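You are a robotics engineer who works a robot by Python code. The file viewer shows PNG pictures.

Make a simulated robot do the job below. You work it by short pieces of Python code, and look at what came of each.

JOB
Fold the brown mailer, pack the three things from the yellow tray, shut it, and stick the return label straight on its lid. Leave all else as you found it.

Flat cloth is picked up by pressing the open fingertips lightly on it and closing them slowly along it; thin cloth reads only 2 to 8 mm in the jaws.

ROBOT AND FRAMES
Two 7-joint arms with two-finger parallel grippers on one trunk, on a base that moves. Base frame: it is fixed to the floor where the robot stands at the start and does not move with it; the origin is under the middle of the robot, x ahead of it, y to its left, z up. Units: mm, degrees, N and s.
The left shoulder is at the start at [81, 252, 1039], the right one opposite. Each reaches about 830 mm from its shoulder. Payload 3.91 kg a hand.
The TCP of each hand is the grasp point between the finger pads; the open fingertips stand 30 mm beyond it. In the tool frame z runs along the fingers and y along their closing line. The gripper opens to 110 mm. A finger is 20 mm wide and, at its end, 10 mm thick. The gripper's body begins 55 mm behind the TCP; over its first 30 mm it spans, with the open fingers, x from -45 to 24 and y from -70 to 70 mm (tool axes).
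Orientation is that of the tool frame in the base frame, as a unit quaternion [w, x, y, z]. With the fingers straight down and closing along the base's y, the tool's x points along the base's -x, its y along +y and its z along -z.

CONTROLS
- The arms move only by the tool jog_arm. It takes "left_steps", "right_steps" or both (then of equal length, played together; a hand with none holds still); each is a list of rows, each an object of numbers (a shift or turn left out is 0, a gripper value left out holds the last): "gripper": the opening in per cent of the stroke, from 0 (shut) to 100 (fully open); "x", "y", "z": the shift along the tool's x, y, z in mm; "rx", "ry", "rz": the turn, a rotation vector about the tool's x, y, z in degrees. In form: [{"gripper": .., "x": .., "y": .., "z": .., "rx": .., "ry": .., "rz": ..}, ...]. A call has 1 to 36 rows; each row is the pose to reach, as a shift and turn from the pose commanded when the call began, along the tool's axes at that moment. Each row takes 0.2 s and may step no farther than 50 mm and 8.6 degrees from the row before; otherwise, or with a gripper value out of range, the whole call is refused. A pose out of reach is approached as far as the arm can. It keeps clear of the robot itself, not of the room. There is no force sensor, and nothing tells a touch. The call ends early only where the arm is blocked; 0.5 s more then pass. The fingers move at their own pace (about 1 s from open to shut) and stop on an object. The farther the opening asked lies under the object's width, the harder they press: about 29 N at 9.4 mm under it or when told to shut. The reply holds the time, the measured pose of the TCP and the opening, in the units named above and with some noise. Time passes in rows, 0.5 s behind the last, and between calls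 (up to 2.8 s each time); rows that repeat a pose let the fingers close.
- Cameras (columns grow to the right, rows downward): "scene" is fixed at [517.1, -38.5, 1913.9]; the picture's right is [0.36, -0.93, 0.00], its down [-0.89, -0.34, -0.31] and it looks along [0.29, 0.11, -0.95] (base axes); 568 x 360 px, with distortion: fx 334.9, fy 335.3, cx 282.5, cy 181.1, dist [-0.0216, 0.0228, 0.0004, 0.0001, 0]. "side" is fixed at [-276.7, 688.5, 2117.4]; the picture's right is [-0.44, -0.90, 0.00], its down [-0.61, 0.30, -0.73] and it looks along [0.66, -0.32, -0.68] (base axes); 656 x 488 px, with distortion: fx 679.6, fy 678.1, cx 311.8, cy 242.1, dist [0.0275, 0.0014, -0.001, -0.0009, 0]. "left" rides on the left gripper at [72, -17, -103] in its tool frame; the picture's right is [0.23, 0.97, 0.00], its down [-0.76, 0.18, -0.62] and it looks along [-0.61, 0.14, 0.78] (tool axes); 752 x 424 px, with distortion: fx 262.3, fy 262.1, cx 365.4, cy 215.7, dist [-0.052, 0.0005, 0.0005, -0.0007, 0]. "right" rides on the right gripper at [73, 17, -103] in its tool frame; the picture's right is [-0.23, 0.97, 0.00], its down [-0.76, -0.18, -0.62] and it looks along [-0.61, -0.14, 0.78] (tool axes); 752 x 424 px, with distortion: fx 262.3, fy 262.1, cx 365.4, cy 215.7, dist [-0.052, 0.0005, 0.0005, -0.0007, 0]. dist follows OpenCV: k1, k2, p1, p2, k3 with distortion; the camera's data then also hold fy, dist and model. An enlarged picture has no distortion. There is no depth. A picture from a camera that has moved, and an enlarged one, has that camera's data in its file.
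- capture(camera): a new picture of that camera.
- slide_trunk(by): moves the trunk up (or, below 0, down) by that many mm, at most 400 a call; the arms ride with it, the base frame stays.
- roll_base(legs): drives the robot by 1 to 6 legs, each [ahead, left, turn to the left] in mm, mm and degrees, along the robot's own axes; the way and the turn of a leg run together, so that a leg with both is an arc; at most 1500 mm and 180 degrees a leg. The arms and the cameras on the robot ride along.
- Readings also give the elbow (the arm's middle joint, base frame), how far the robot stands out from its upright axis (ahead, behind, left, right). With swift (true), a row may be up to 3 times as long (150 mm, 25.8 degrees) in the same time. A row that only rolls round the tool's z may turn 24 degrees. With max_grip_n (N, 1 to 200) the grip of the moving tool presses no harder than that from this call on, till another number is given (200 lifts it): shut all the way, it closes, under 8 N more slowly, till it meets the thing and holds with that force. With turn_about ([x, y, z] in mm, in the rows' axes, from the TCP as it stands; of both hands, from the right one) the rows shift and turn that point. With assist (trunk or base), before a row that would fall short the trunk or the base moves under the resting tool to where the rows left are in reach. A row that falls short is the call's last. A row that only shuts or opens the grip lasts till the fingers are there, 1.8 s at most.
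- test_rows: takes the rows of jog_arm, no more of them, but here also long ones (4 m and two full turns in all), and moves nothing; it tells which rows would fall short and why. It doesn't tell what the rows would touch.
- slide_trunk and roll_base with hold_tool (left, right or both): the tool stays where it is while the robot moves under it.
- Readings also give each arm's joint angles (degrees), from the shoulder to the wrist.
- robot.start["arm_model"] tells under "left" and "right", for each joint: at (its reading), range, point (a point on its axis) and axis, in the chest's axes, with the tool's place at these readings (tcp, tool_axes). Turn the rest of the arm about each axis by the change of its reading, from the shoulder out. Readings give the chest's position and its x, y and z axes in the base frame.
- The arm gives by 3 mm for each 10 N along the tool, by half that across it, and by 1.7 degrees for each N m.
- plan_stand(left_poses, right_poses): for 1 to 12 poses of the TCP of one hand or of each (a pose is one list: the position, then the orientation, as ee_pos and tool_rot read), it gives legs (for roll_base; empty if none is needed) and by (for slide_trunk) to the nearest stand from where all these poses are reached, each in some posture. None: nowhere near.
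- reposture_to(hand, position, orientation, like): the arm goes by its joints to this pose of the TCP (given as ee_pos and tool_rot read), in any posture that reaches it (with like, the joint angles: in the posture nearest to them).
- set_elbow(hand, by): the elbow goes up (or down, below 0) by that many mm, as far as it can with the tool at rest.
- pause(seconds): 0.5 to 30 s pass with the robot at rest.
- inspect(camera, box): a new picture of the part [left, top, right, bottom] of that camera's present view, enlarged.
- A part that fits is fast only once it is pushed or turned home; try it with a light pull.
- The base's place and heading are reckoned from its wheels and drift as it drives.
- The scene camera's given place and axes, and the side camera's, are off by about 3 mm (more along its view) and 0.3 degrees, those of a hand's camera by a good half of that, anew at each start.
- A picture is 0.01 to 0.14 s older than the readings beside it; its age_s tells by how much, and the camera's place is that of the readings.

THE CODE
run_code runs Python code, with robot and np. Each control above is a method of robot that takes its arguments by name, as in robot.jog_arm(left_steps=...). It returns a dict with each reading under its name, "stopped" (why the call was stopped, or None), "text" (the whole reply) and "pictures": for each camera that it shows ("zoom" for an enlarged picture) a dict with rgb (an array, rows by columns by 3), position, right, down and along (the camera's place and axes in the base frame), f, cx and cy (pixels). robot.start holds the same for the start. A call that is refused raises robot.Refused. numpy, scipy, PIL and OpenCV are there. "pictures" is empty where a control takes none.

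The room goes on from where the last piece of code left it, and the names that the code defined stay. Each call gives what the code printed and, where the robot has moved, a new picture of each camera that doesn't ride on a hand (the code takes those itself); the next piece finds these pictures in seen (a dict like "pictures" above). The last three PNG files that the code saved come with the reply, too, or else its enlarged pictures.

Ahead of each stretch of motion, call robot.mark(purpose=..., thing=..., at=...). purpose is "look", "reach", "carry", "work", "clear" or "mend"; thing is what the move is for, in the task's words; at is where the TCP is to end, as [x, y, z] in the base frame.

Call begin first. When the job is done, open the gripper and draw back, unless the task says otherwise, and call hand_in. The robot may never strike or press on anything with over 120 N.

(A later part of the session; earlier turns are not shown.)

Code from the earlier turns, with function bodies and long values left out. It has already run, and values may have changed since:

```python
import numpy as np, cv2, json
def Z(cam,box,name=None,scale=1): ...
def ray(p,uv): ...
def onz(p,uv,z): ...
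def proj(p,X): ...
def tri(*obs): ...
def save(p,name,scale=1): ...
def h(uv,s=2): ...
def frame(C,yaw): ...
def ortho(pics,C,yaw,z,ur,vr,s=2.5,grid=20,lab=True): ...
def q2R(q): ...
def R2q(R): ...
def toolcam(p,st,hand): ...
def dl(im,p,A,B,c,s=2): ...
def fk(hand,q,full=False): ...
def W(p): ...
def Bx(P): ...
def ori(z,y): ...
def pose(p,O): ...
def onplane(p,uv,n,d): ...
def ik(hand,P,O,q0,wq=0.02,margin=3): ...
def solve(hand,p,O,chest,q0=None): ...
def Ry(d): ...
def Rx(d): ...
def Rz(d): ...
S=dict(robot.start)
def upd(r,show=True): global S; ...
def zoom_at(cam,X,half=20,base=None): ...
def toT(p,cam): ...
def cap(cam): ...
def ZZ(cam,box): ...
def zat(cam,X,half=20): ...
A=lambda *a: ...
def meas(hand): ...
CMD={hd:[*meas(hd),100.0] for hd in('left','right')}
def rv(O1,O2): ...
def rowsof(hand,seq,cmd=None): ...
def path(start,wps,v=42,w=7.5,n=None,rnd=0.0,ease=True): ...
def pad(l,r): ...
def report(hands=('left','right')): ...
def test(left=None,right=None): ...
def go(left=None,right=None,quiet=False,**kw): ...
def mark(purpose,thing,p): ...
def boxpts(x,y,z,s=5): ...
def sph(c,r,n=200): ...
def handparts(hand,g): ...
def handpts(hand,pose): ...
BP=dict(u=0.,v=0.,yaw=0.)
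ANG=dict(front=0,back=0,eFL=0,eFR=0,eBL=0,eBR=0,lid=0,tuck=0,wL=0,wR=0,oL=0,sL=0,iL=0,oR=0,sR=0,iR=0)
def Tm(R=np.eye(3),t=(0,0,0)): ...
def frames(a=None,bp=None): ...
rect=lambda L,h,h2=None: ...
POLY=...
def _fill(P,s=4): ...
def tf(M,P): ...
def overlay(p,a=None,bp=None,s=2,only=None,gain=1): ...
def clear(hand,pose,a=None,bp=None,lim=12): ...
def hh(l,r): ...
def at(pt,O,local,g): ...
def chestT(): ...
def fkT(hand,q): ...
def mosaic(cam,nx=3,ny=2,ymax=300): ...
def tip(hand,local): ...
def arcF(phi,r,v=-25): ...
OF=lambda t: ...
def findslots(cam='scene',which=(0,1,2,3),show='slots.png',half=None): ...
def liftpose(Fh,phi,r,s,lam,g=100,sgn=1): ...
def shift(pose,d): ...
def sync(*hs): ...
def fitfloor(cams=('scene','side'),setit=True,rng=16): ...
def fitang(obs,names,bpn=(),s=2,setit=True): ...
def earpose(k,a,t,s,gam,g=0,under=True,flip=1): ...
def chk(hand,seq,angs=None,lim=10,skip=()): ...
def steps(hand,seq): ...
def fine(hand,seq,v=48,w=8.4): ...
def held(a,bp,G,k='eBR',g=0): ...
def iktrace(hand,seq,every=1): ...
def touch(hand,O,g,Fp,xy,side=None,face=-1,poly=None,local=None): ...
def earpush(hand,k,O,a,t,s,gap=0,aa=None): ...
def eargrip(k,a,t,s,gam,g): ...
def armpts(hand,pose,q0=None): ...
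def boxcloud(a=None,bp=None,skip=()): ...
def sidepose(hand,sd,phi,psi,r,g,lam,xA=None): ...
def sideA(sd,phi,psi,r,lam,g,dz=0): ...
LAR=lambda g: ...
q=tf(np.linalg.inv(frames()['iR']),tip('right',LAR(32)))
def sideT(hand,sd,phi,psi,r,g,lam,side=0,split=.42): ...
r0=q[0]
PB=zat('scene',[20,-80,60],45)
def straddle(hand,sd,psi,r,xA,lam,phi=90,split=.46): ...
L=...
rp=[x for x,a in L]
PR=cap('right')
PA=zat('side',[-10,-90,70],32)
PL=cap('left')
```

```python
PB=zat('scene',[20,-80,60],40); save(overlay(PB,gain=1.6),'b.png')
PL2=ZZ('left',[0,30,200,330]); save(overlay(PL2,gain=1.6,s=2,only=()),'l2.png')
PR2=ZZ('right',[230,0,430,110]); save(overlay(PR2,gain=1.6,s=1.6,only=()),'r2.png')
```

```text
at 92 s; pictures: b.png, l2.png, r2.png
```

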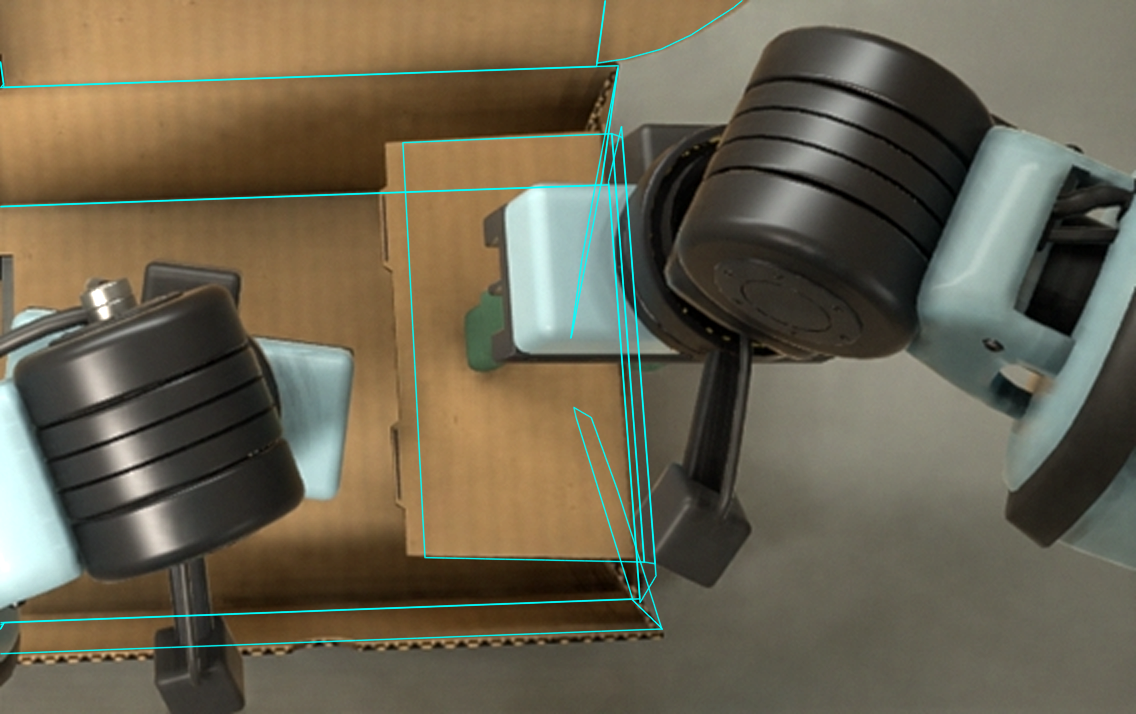

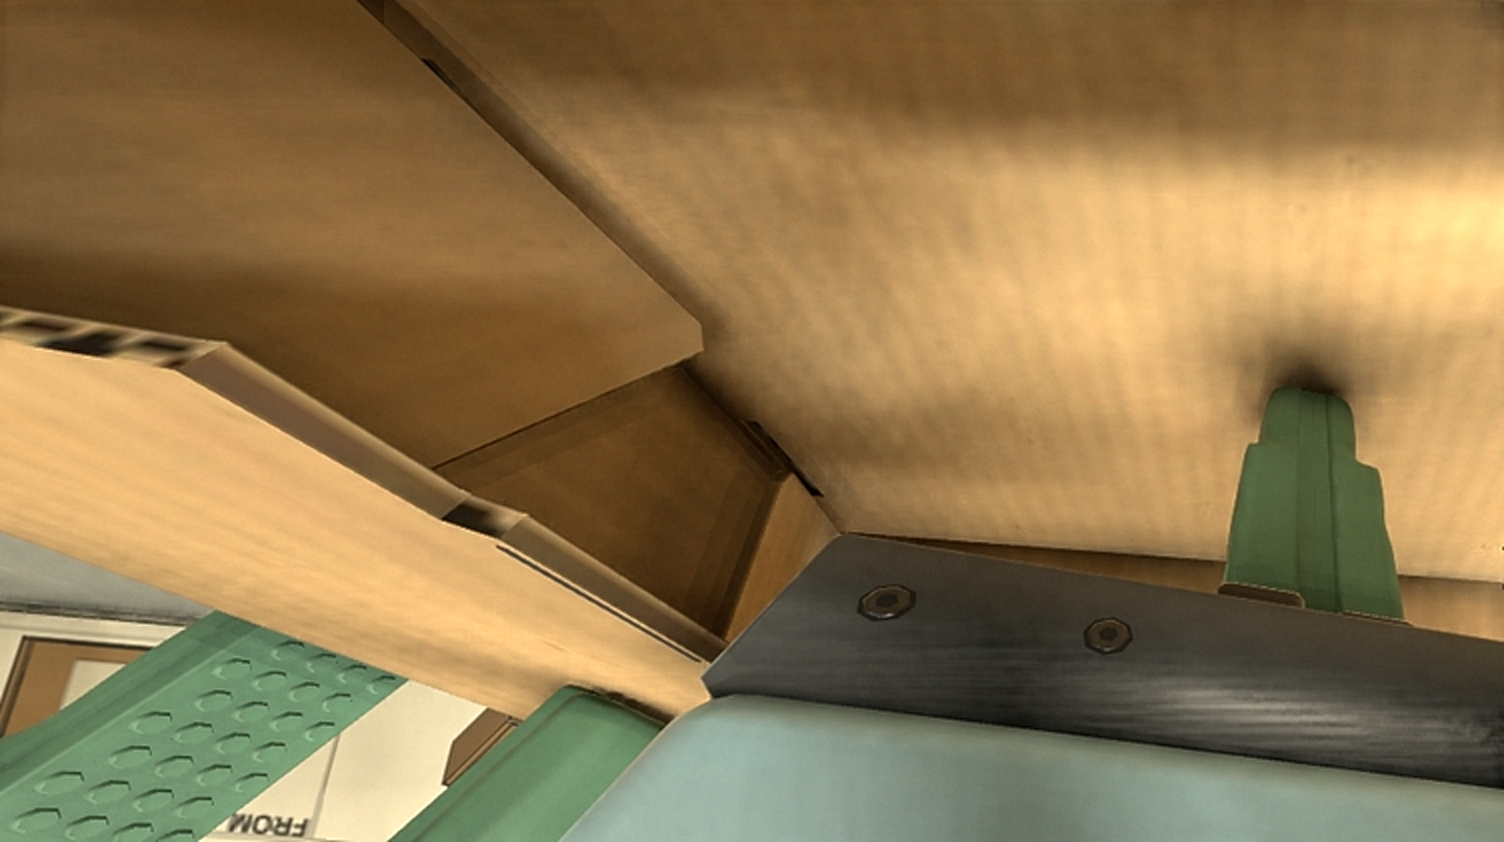

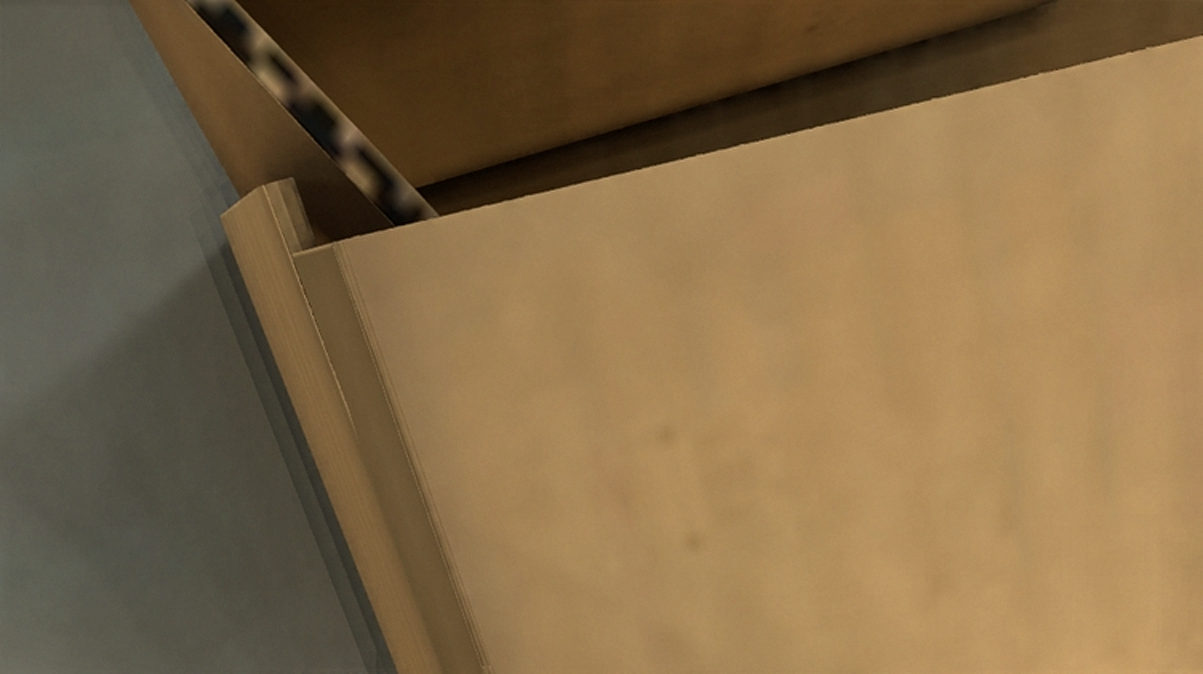

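```python
import inspect as _insp
report()
print(BP, ANG)
pr=cap('right'); pl=cap('left'); ps=cap('scene'); pd=cap('side')
save(pr,'r.png',2); save(pl,'l.png',2)
z1=zat('scene',[14,-60,60],130); z2=zat('side',[14,-60,60],130)
try:
    mosaic([z1,z2],'m.png')
except Exception as e:
    print('mosaic',e)
```

```text
left at [12.5 53.4 30.6] err [ 2.  -1.4  5.1] rot [-0.2 -1.  -0. ] open 0.0 q [  73.   14.  -64.  100.   38. -101.   62.] elb [-157.  331.  138.]
right at [ 21.1 -81.  107.5] err [0. 0. 0.] rot [0. 0. 0.] open 47.6 q [107.  35. -90. 101.  90. -75.  60.] elb [-133. -395.  310.]
{'u': 14.2, 'v': 9.5, 'yaw': 4.0, 'w': 0, 'ry': 0, 'rx': 0} {'front': 76, 'back': 71, 'eFL': -13, 'eFR': 105, 'eBL': np.float64(-1.669390043007847), 'eBR': 105, 'lid': np.float64(-0.23129883640709145), 'tuck': 0, 'wL': np.float64(61.679863691818426), 'wR': 0, 'oL': 0, 'sL': 0, 'iL': 0, 'oR': 93, 'sR': 35, 'iR': 45}
mosaic Expecting value: line 1 column 200001 (char 200000)
at 92 s; pictures: r.png, l.png
```

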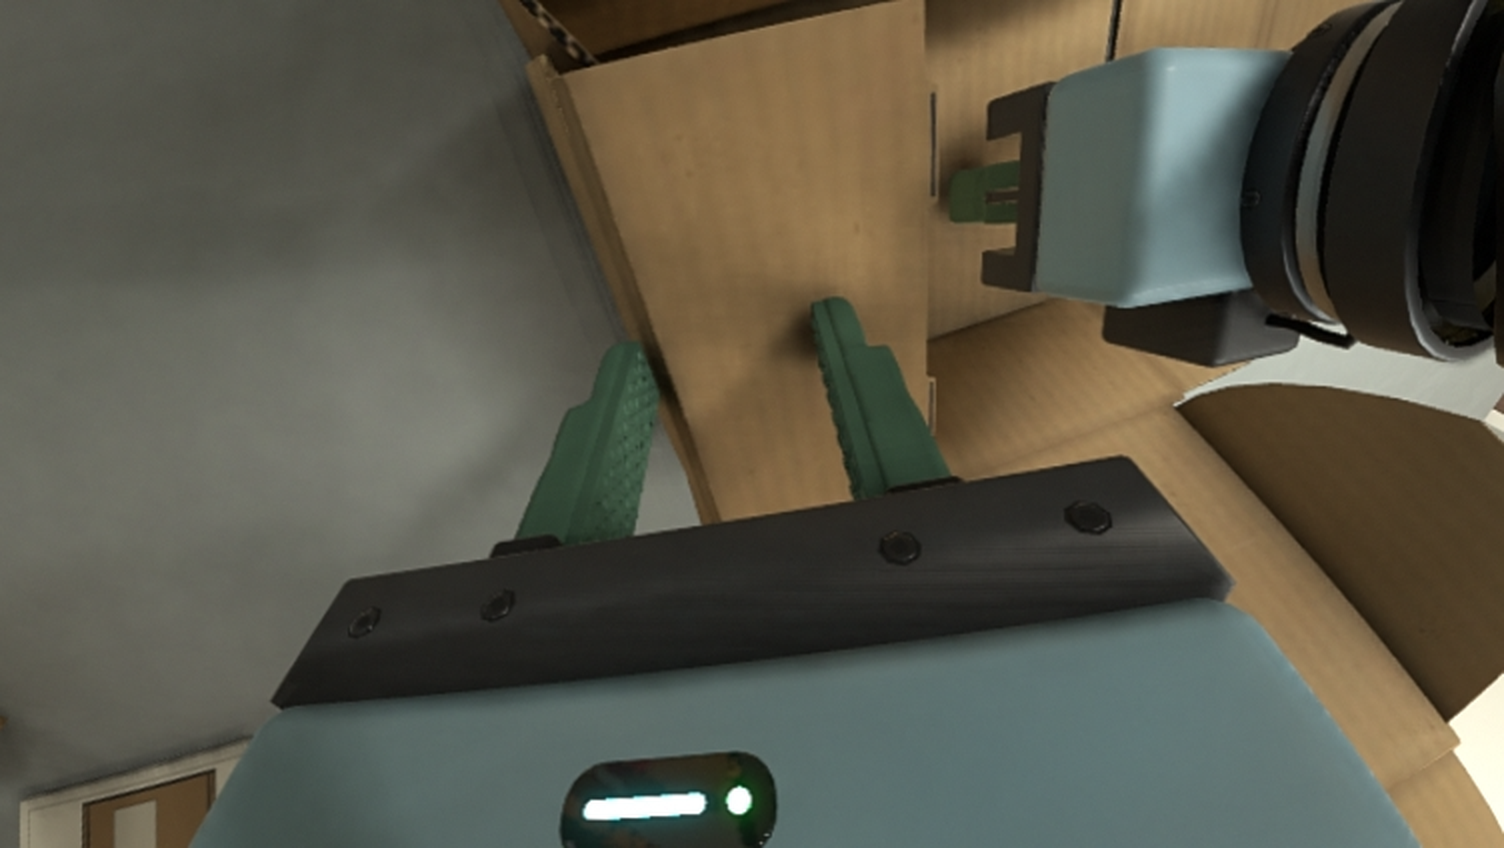

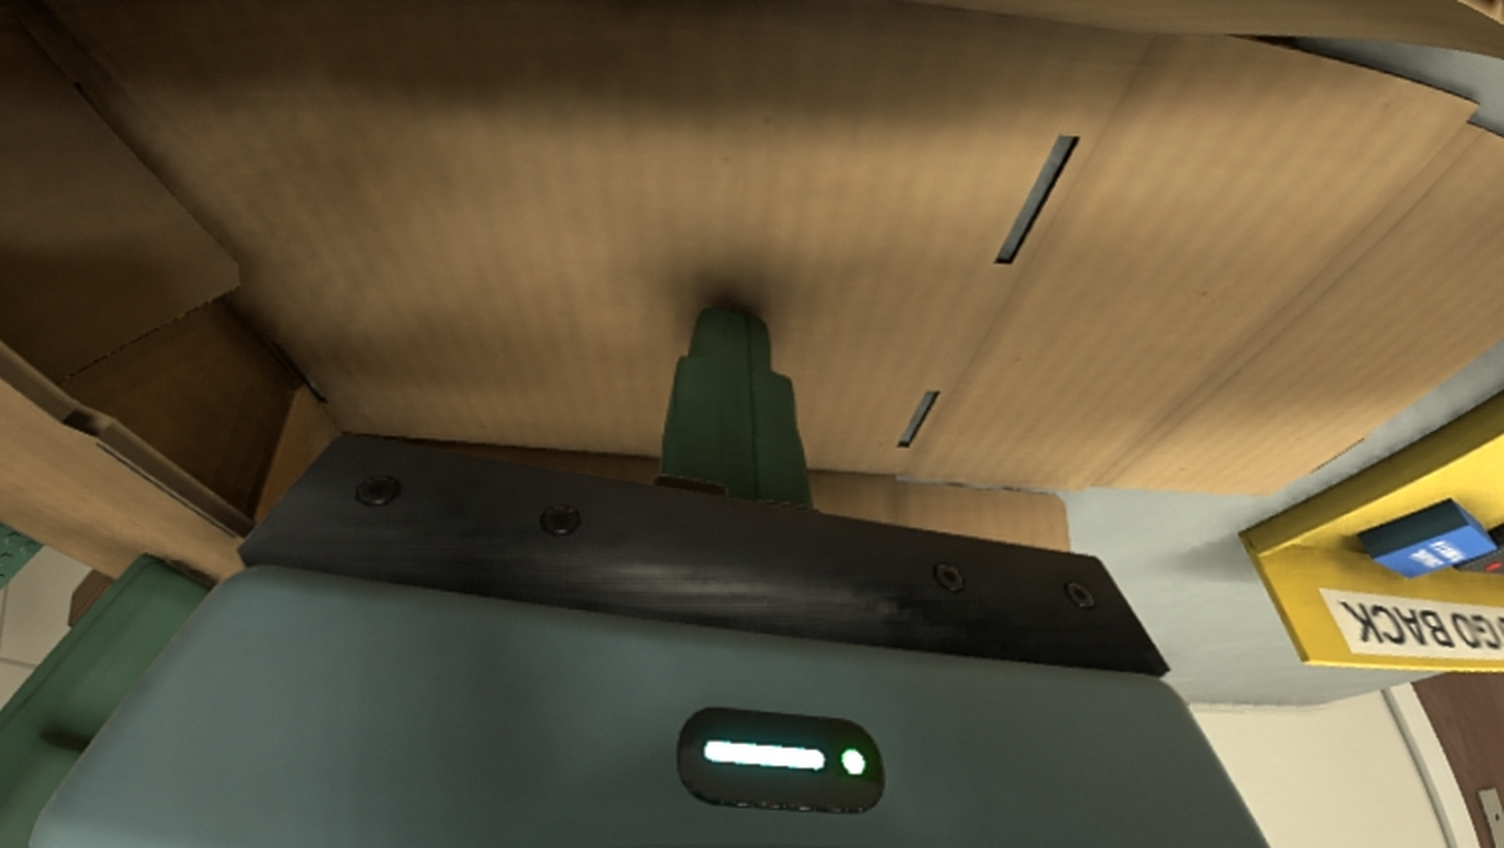

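```python
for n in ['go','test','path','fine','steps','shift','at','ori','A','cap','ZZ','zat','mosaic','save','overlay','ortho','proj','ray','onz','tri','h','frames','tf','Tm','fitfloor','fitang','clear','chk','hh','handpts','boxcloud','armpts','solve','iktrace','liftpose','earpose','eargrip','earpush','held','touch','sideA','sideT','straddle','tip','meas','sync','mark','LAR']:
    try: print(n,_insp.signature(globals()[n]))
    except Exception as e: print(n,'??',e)
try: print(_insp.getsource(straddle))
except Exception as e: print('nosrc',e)
print(type(z1), list(z1.keys()) if isinstance(z1,dict) else None)
save(z1,'z1.png',2); save(z2,'z2.png',2)
```

```text
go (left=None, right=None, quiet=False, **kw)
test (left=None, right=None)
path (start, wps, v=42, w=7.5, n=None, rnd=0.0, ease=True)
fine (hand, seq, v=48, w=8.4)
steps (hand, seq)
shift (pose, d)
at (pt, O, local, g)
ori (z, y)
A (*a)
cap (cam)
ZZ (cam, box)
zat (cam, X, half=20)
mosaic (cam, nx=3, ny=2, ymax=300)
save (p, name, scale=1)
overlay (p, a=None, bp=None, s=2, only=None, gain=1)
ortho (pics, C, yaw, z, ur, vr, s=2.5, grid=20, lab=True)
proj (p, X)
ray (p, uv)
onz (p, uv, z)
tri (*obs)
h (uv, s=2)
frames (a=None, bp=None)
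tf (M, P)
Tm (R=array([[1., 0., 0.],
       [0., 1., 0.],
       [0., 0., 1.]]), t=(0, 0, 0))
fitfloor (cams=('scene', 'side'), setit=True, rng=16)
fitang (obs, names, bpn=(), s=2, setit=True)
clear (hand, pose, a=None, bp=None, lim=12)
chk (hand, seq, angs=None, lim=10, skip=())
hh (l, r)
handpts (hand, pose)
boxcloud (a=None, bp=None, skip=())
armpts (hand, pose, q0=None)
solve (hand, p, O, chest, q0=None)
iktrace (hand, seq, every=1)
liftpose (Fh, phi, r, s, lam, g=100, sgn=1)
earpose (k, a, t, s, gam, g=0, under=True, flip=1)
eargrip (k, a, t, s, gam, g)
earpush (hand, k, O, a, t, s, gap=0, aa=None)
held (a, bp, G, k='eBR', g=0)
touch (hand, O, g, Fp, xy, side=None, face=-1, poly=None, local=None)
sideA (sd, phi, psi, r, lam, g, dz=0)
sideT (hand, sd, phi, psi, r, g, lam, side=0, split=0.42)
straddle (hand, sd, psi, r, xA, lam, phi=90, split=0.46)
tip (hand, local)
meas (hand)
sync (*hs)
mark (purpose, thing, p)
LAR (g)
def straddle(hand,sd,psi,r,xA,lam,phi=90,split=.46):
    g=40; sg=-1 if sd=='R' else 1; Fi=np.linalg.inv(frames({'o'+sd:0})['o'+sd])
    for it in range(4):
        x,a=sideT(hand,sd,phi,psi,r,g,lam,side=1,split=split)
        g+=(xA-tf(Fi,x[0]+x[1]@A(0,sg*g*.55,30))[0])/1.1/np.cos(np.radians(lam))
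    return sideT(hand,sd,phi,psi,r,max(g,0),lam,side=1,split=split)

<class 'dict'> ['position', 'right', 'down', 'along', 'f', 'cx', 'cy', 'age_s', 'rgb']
at 92 s; pictures: z1.png, z2.png
```

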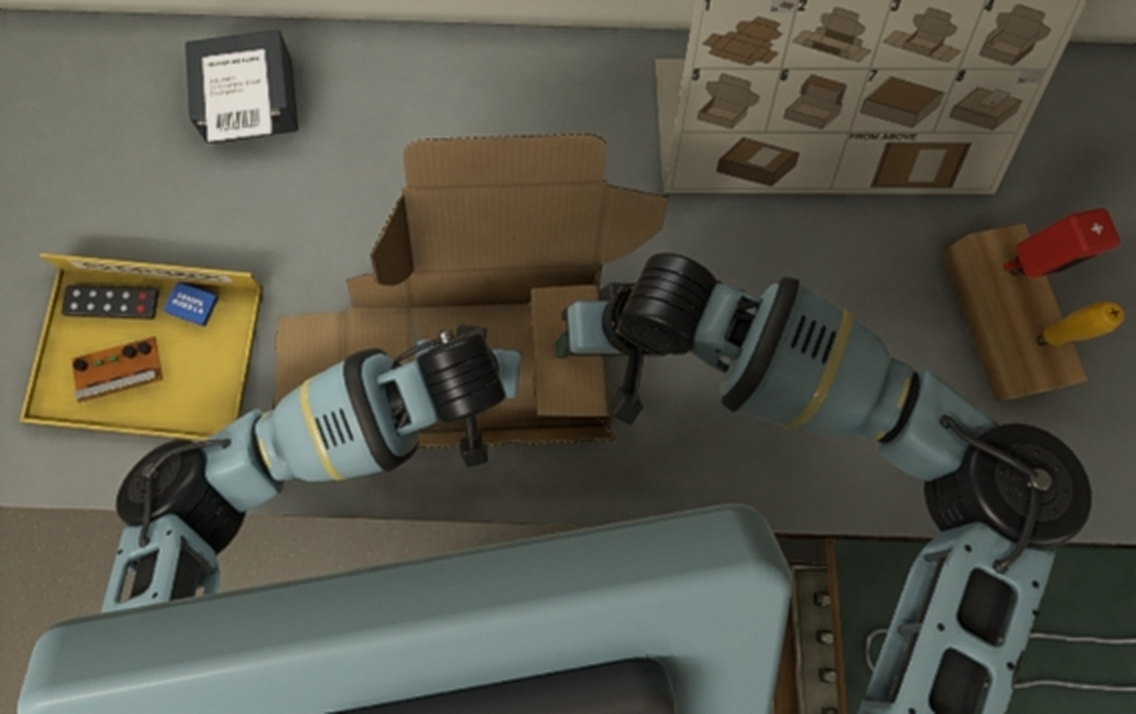

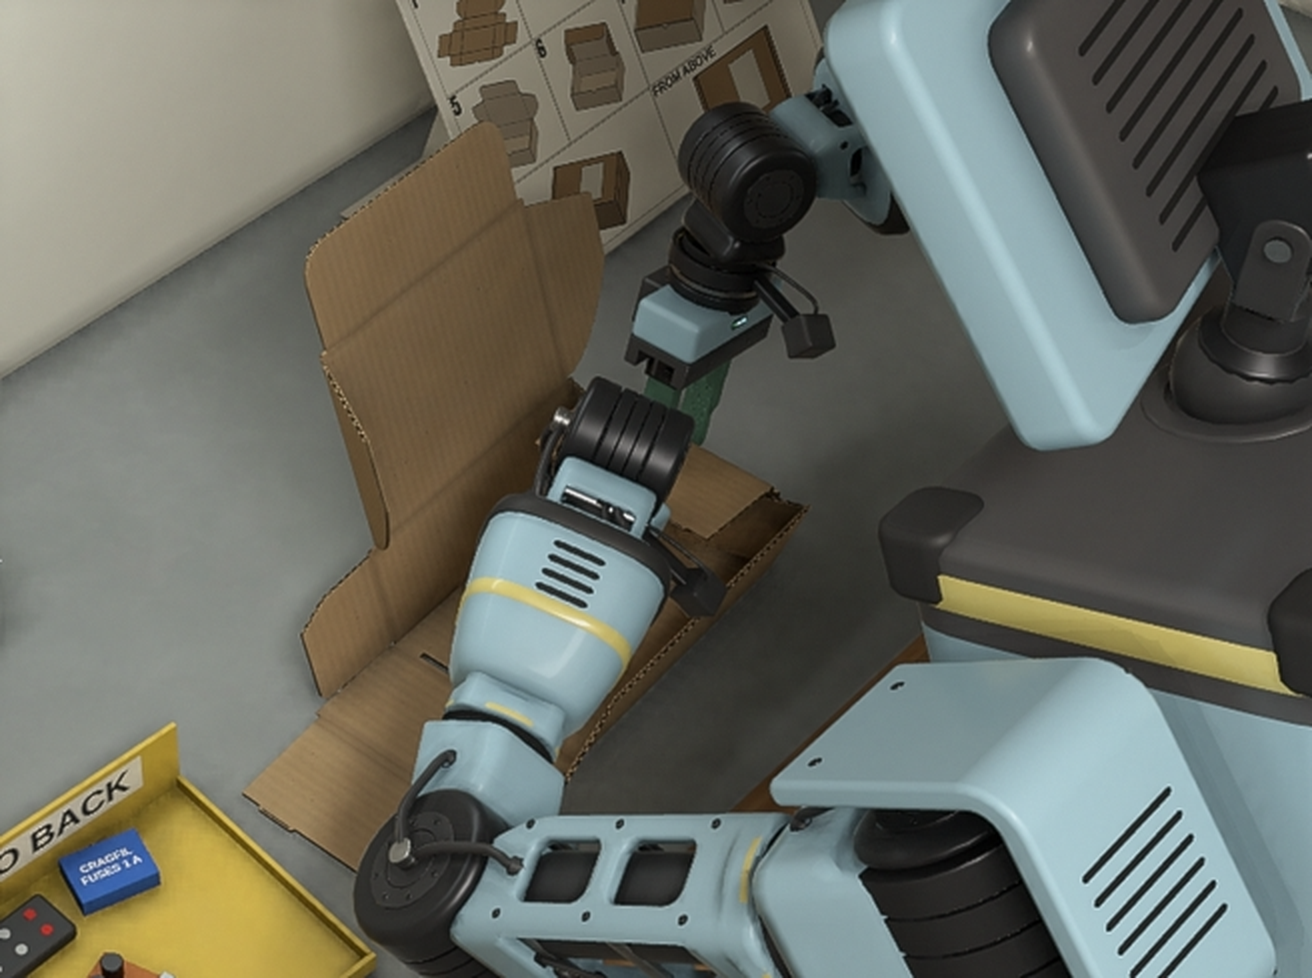

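```python
za=ZZ('left',[0,0,280,300]); zb=ZZ('right',[200,0,480,158])
def gain(p,g): return np.clip(p['rgb']*float(g),0,255).astype(np.uint8)
print(za['rgb'].shape, zb['rgb'].shape)
save(gain(za,2.0),'za.png',2); save(gain(zb,1.5),'zb.png',2)
zc=zat('side',[-50,-90,60],36); save(gain(zc,1.5),'zc.png',2)
```

```text
(421, 752, 3) (421, 752, 3)
at 92 s; pictures: za.png, zb.png, zc.png
```

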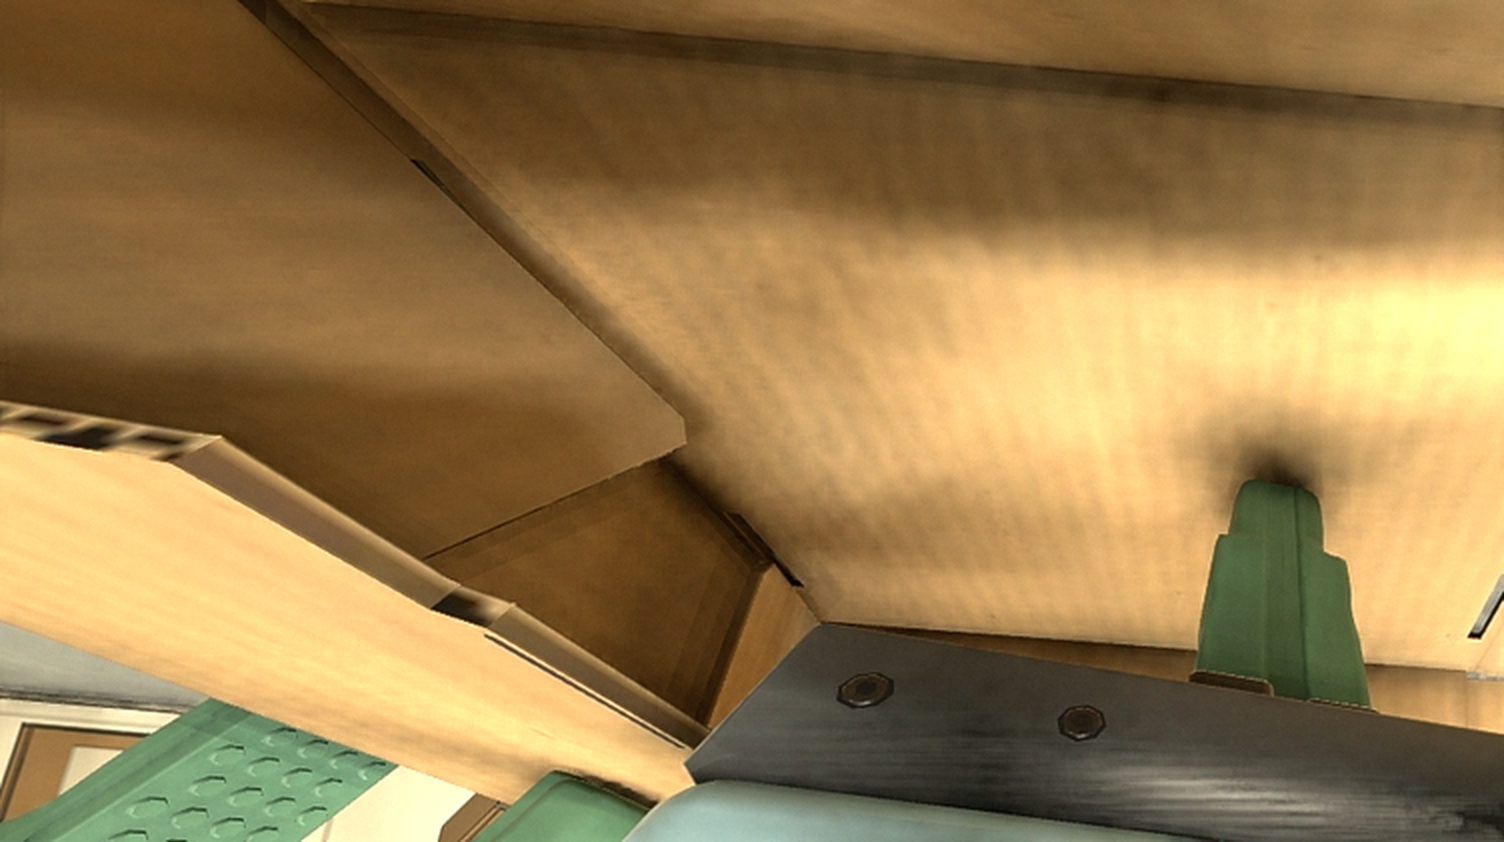

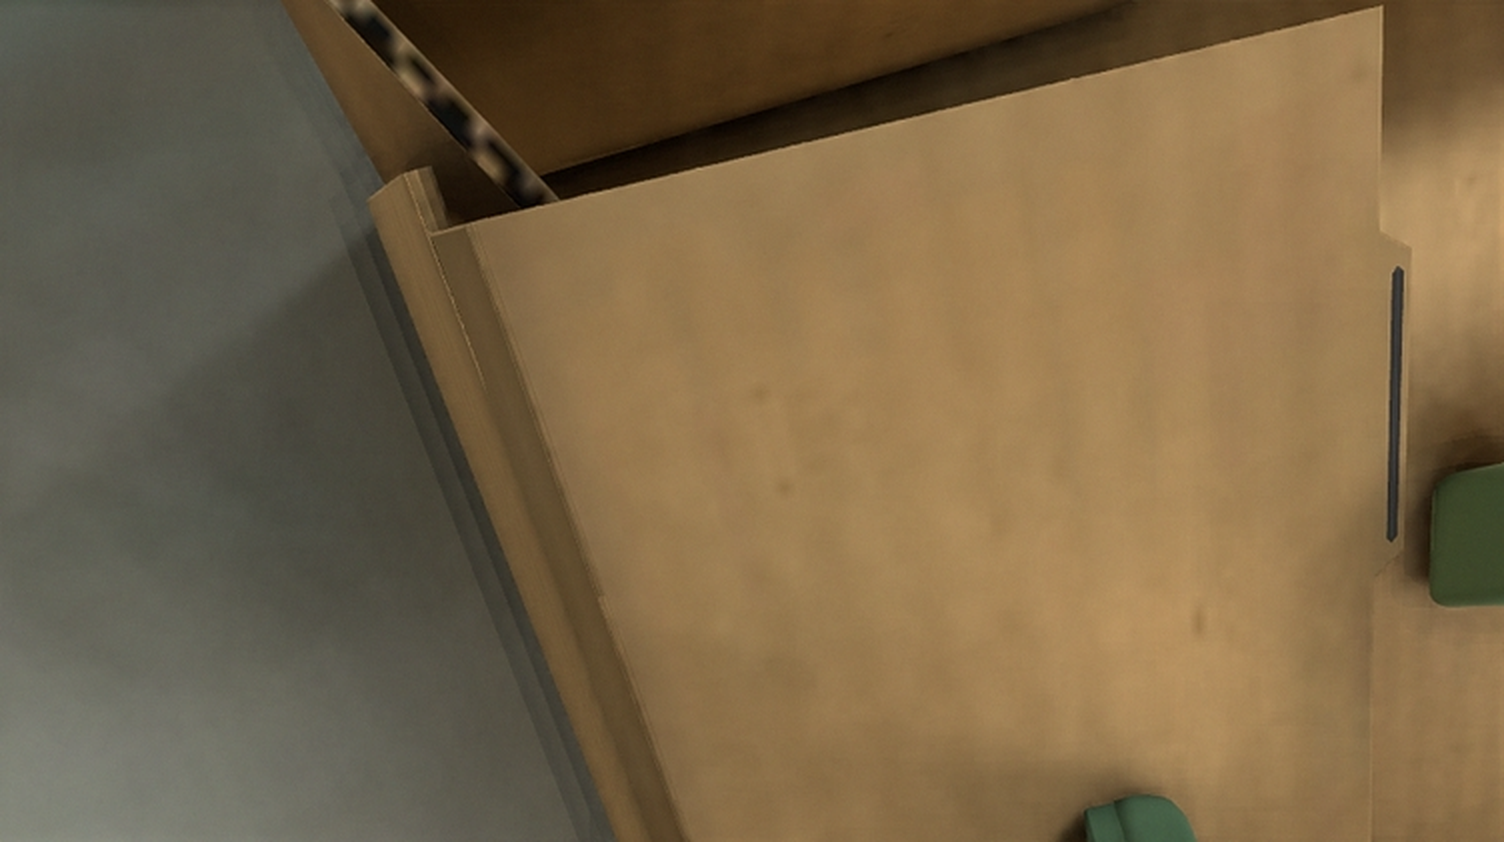

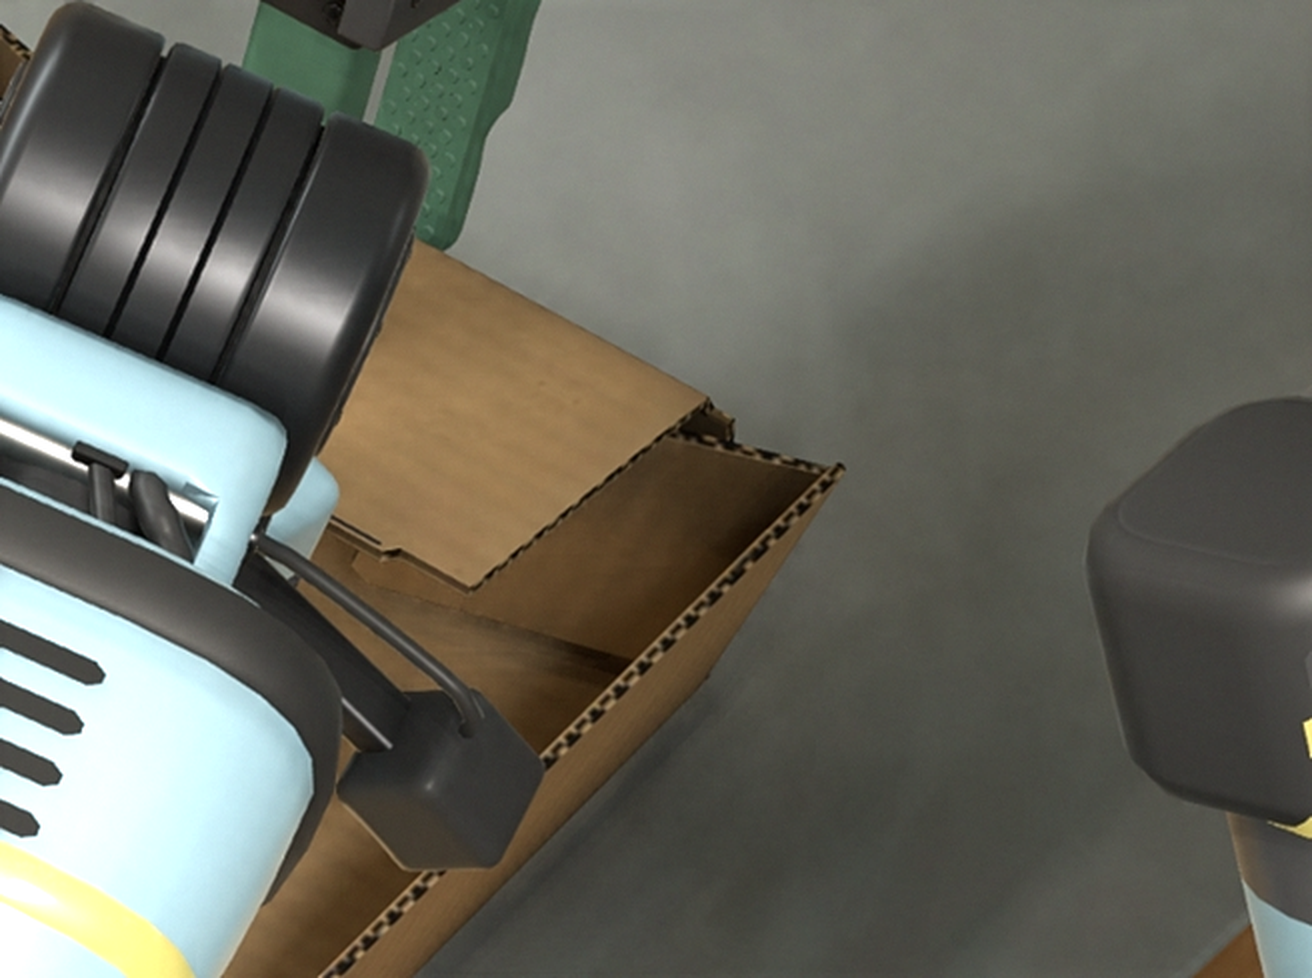

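```python
obs=[(zb,(1382,8),'iR',(74,-71,-1.25)),(zb,(470,224),'iR',(0,-74,-1.25)),(zb,(372,200),'oR',(77.5,-78,-1.25)),
(zc,(470,587),'iR',(74,-71,-1.25)),(zc,(708,398),'iR',(0,-74,-1.25)),(zc,(733,418),'oR',(77.5,-78,-1.25)),(zc,(842,466),'front',(76.7,112.7,0)),
(za,(685,418),'eFR',(68,-3.3,1.25)),(za,(686,442),'eFR',(72,-7,1.25)),(za,(218,436),'iR',(74,-71,1.25))]
try:
    fitang(obs,['front','eFR','oR','sR','iR'])
except Exception as e: print(e)
save(overlay(za,gain=2),'za.png'); save(overlay(zc,gain=1.5),'zc.png'); save(overlay(zb,gain=1.5),'zb.png')
```

```text
{'front': 75.1, 'eFR': 120.5, 'oR': 96.3, 'sR': 44.4, 'iR': 36.1} res mm [-2.2 -7.2 -0.1 -7.  -0.2 -8.6  1.4  2.6  1.   1.5  2.7 -0.  -0.1 -0.8 -1.1 -0.8 -0.  -0.6 -2.2 -2.5]
at 92 s; pictures: za.png, zc.png, zb.png
```

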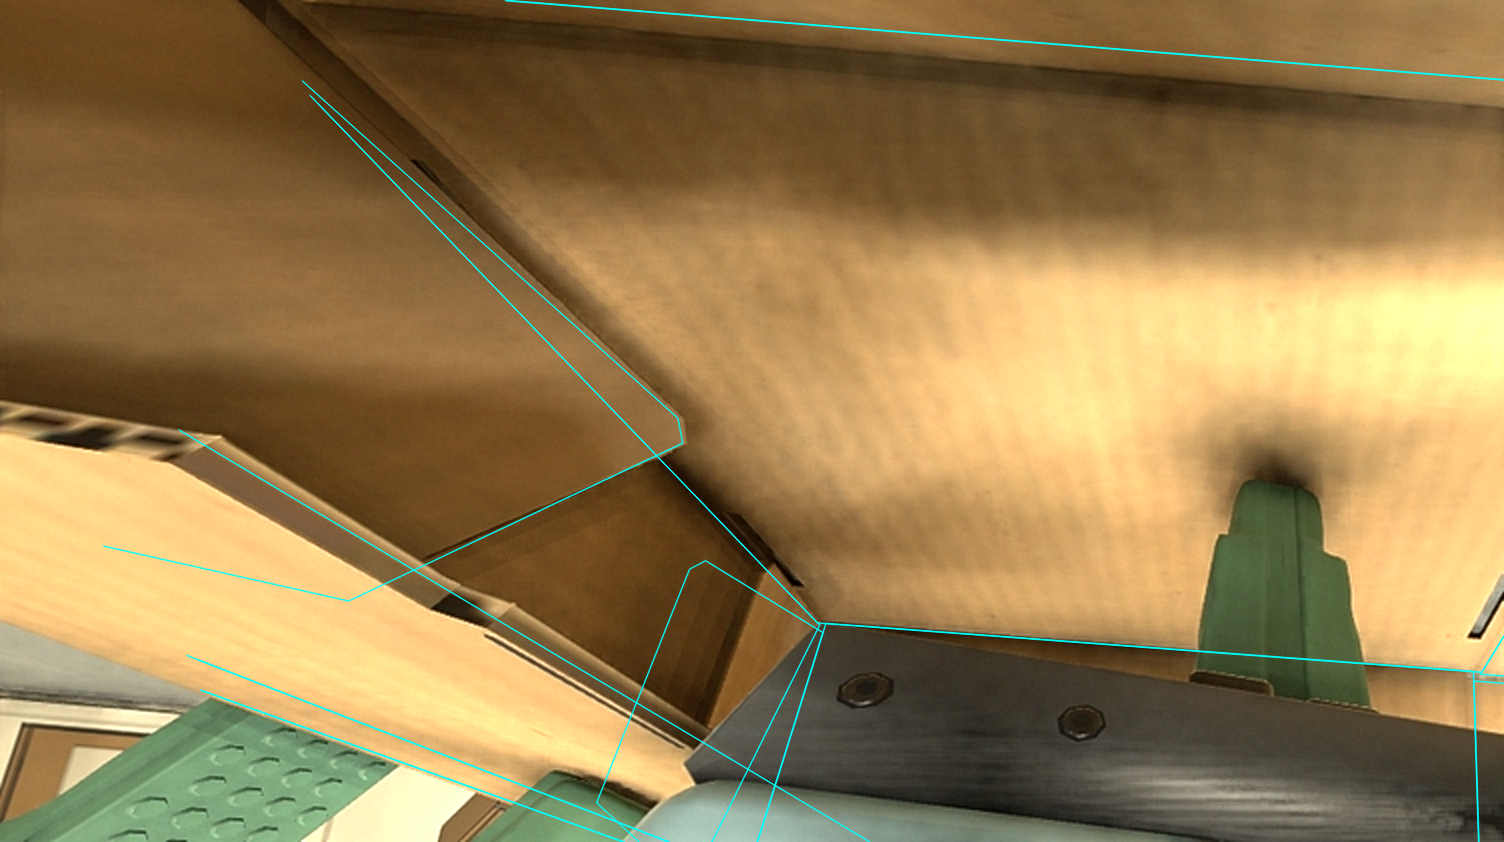

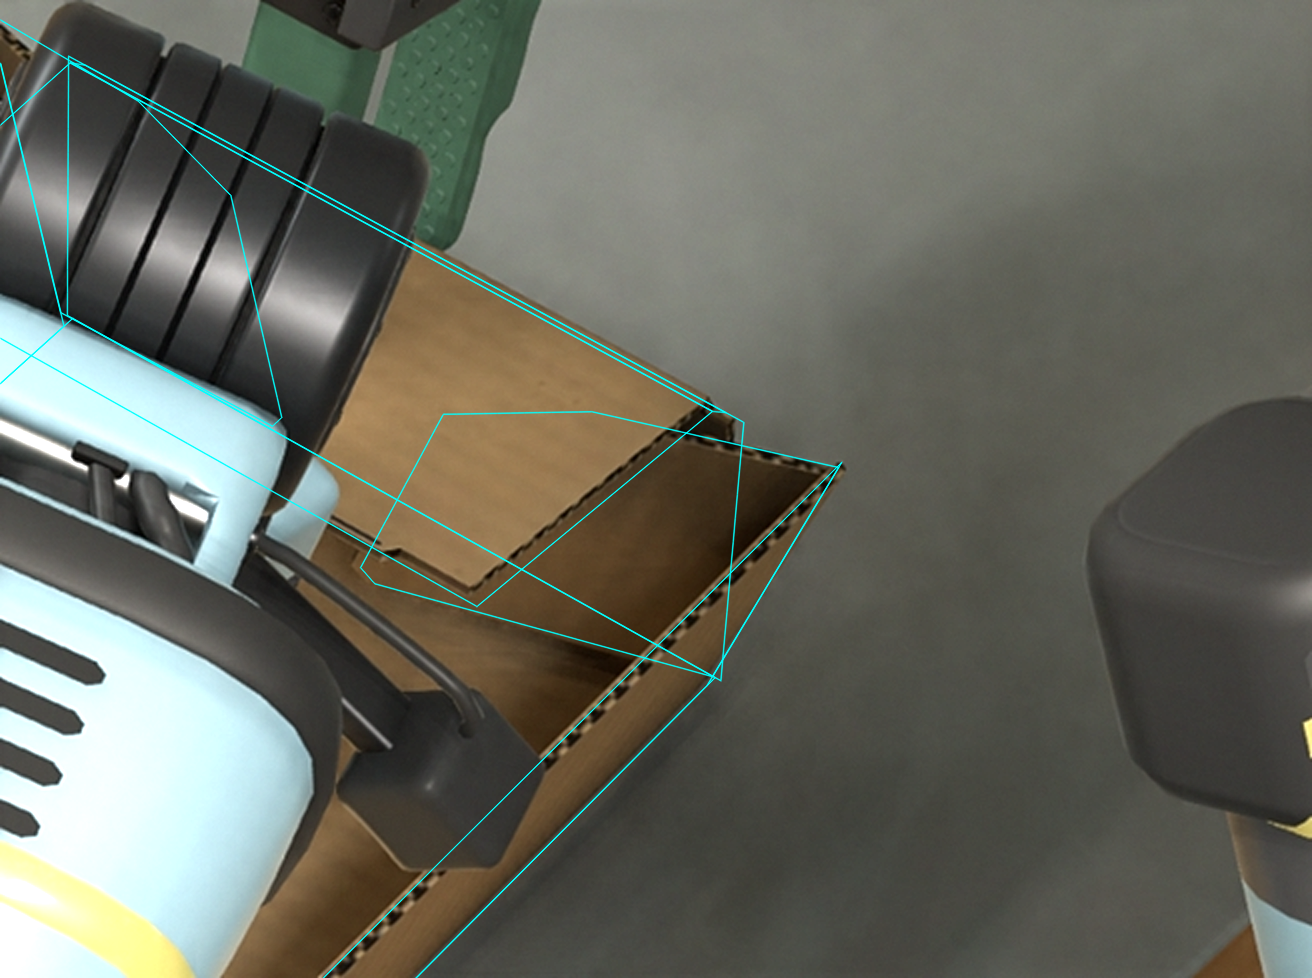

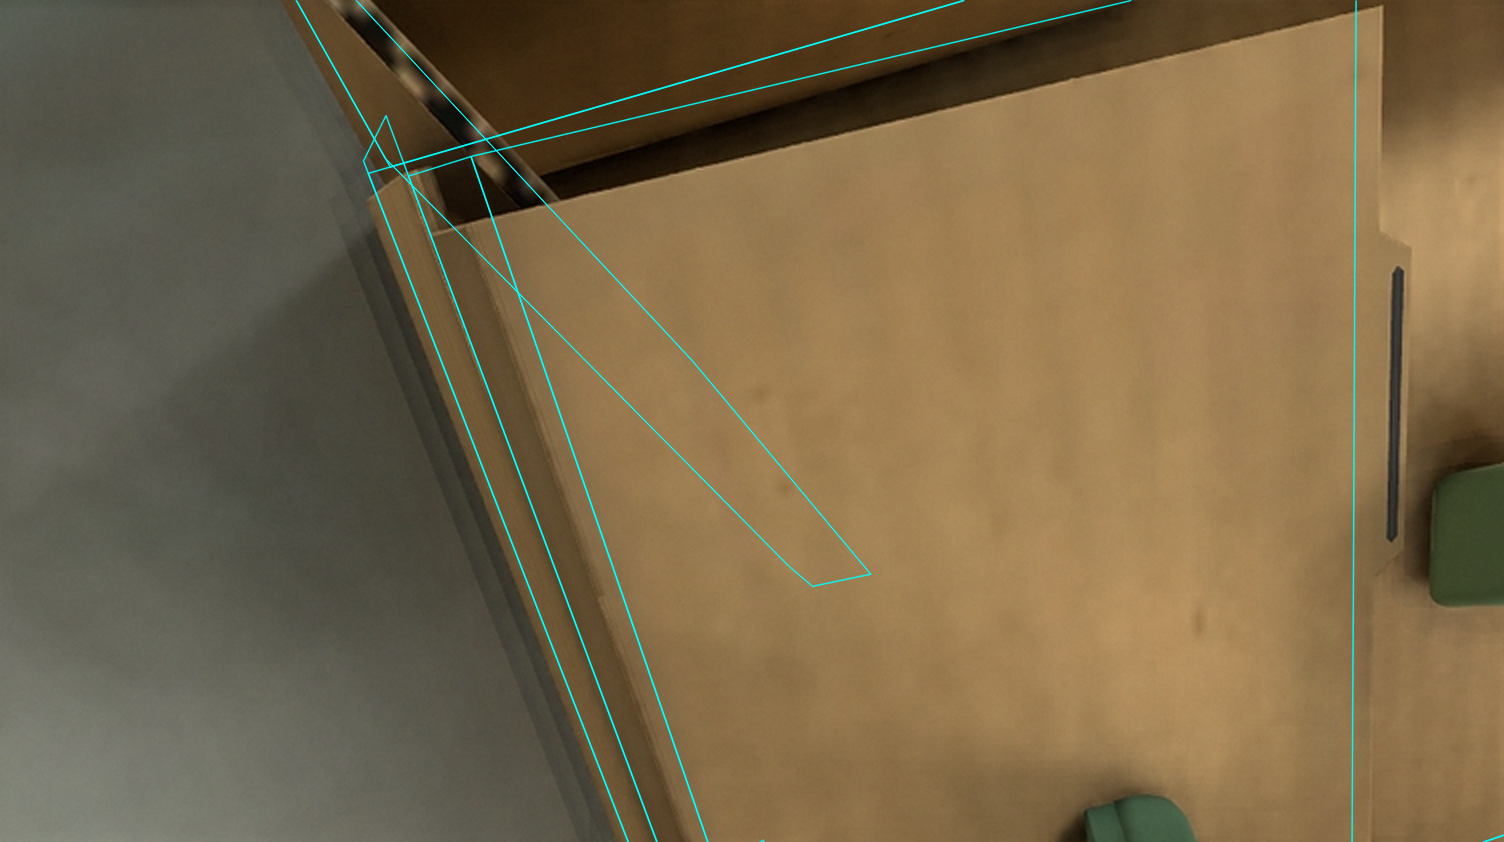

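```python
zs=zat('scene',[14,60,0],52); zd=zat('side',[40,170,0],70)
save(overlay(zs,gain=1.4),'zs.png'); save(overlay(zd,gain=1.3),'zd.png'); save(overlay(pl,gain=1.2),'l.png')
```

```text
at 92 s; pictures: zs.png, zd.png, l.png
```

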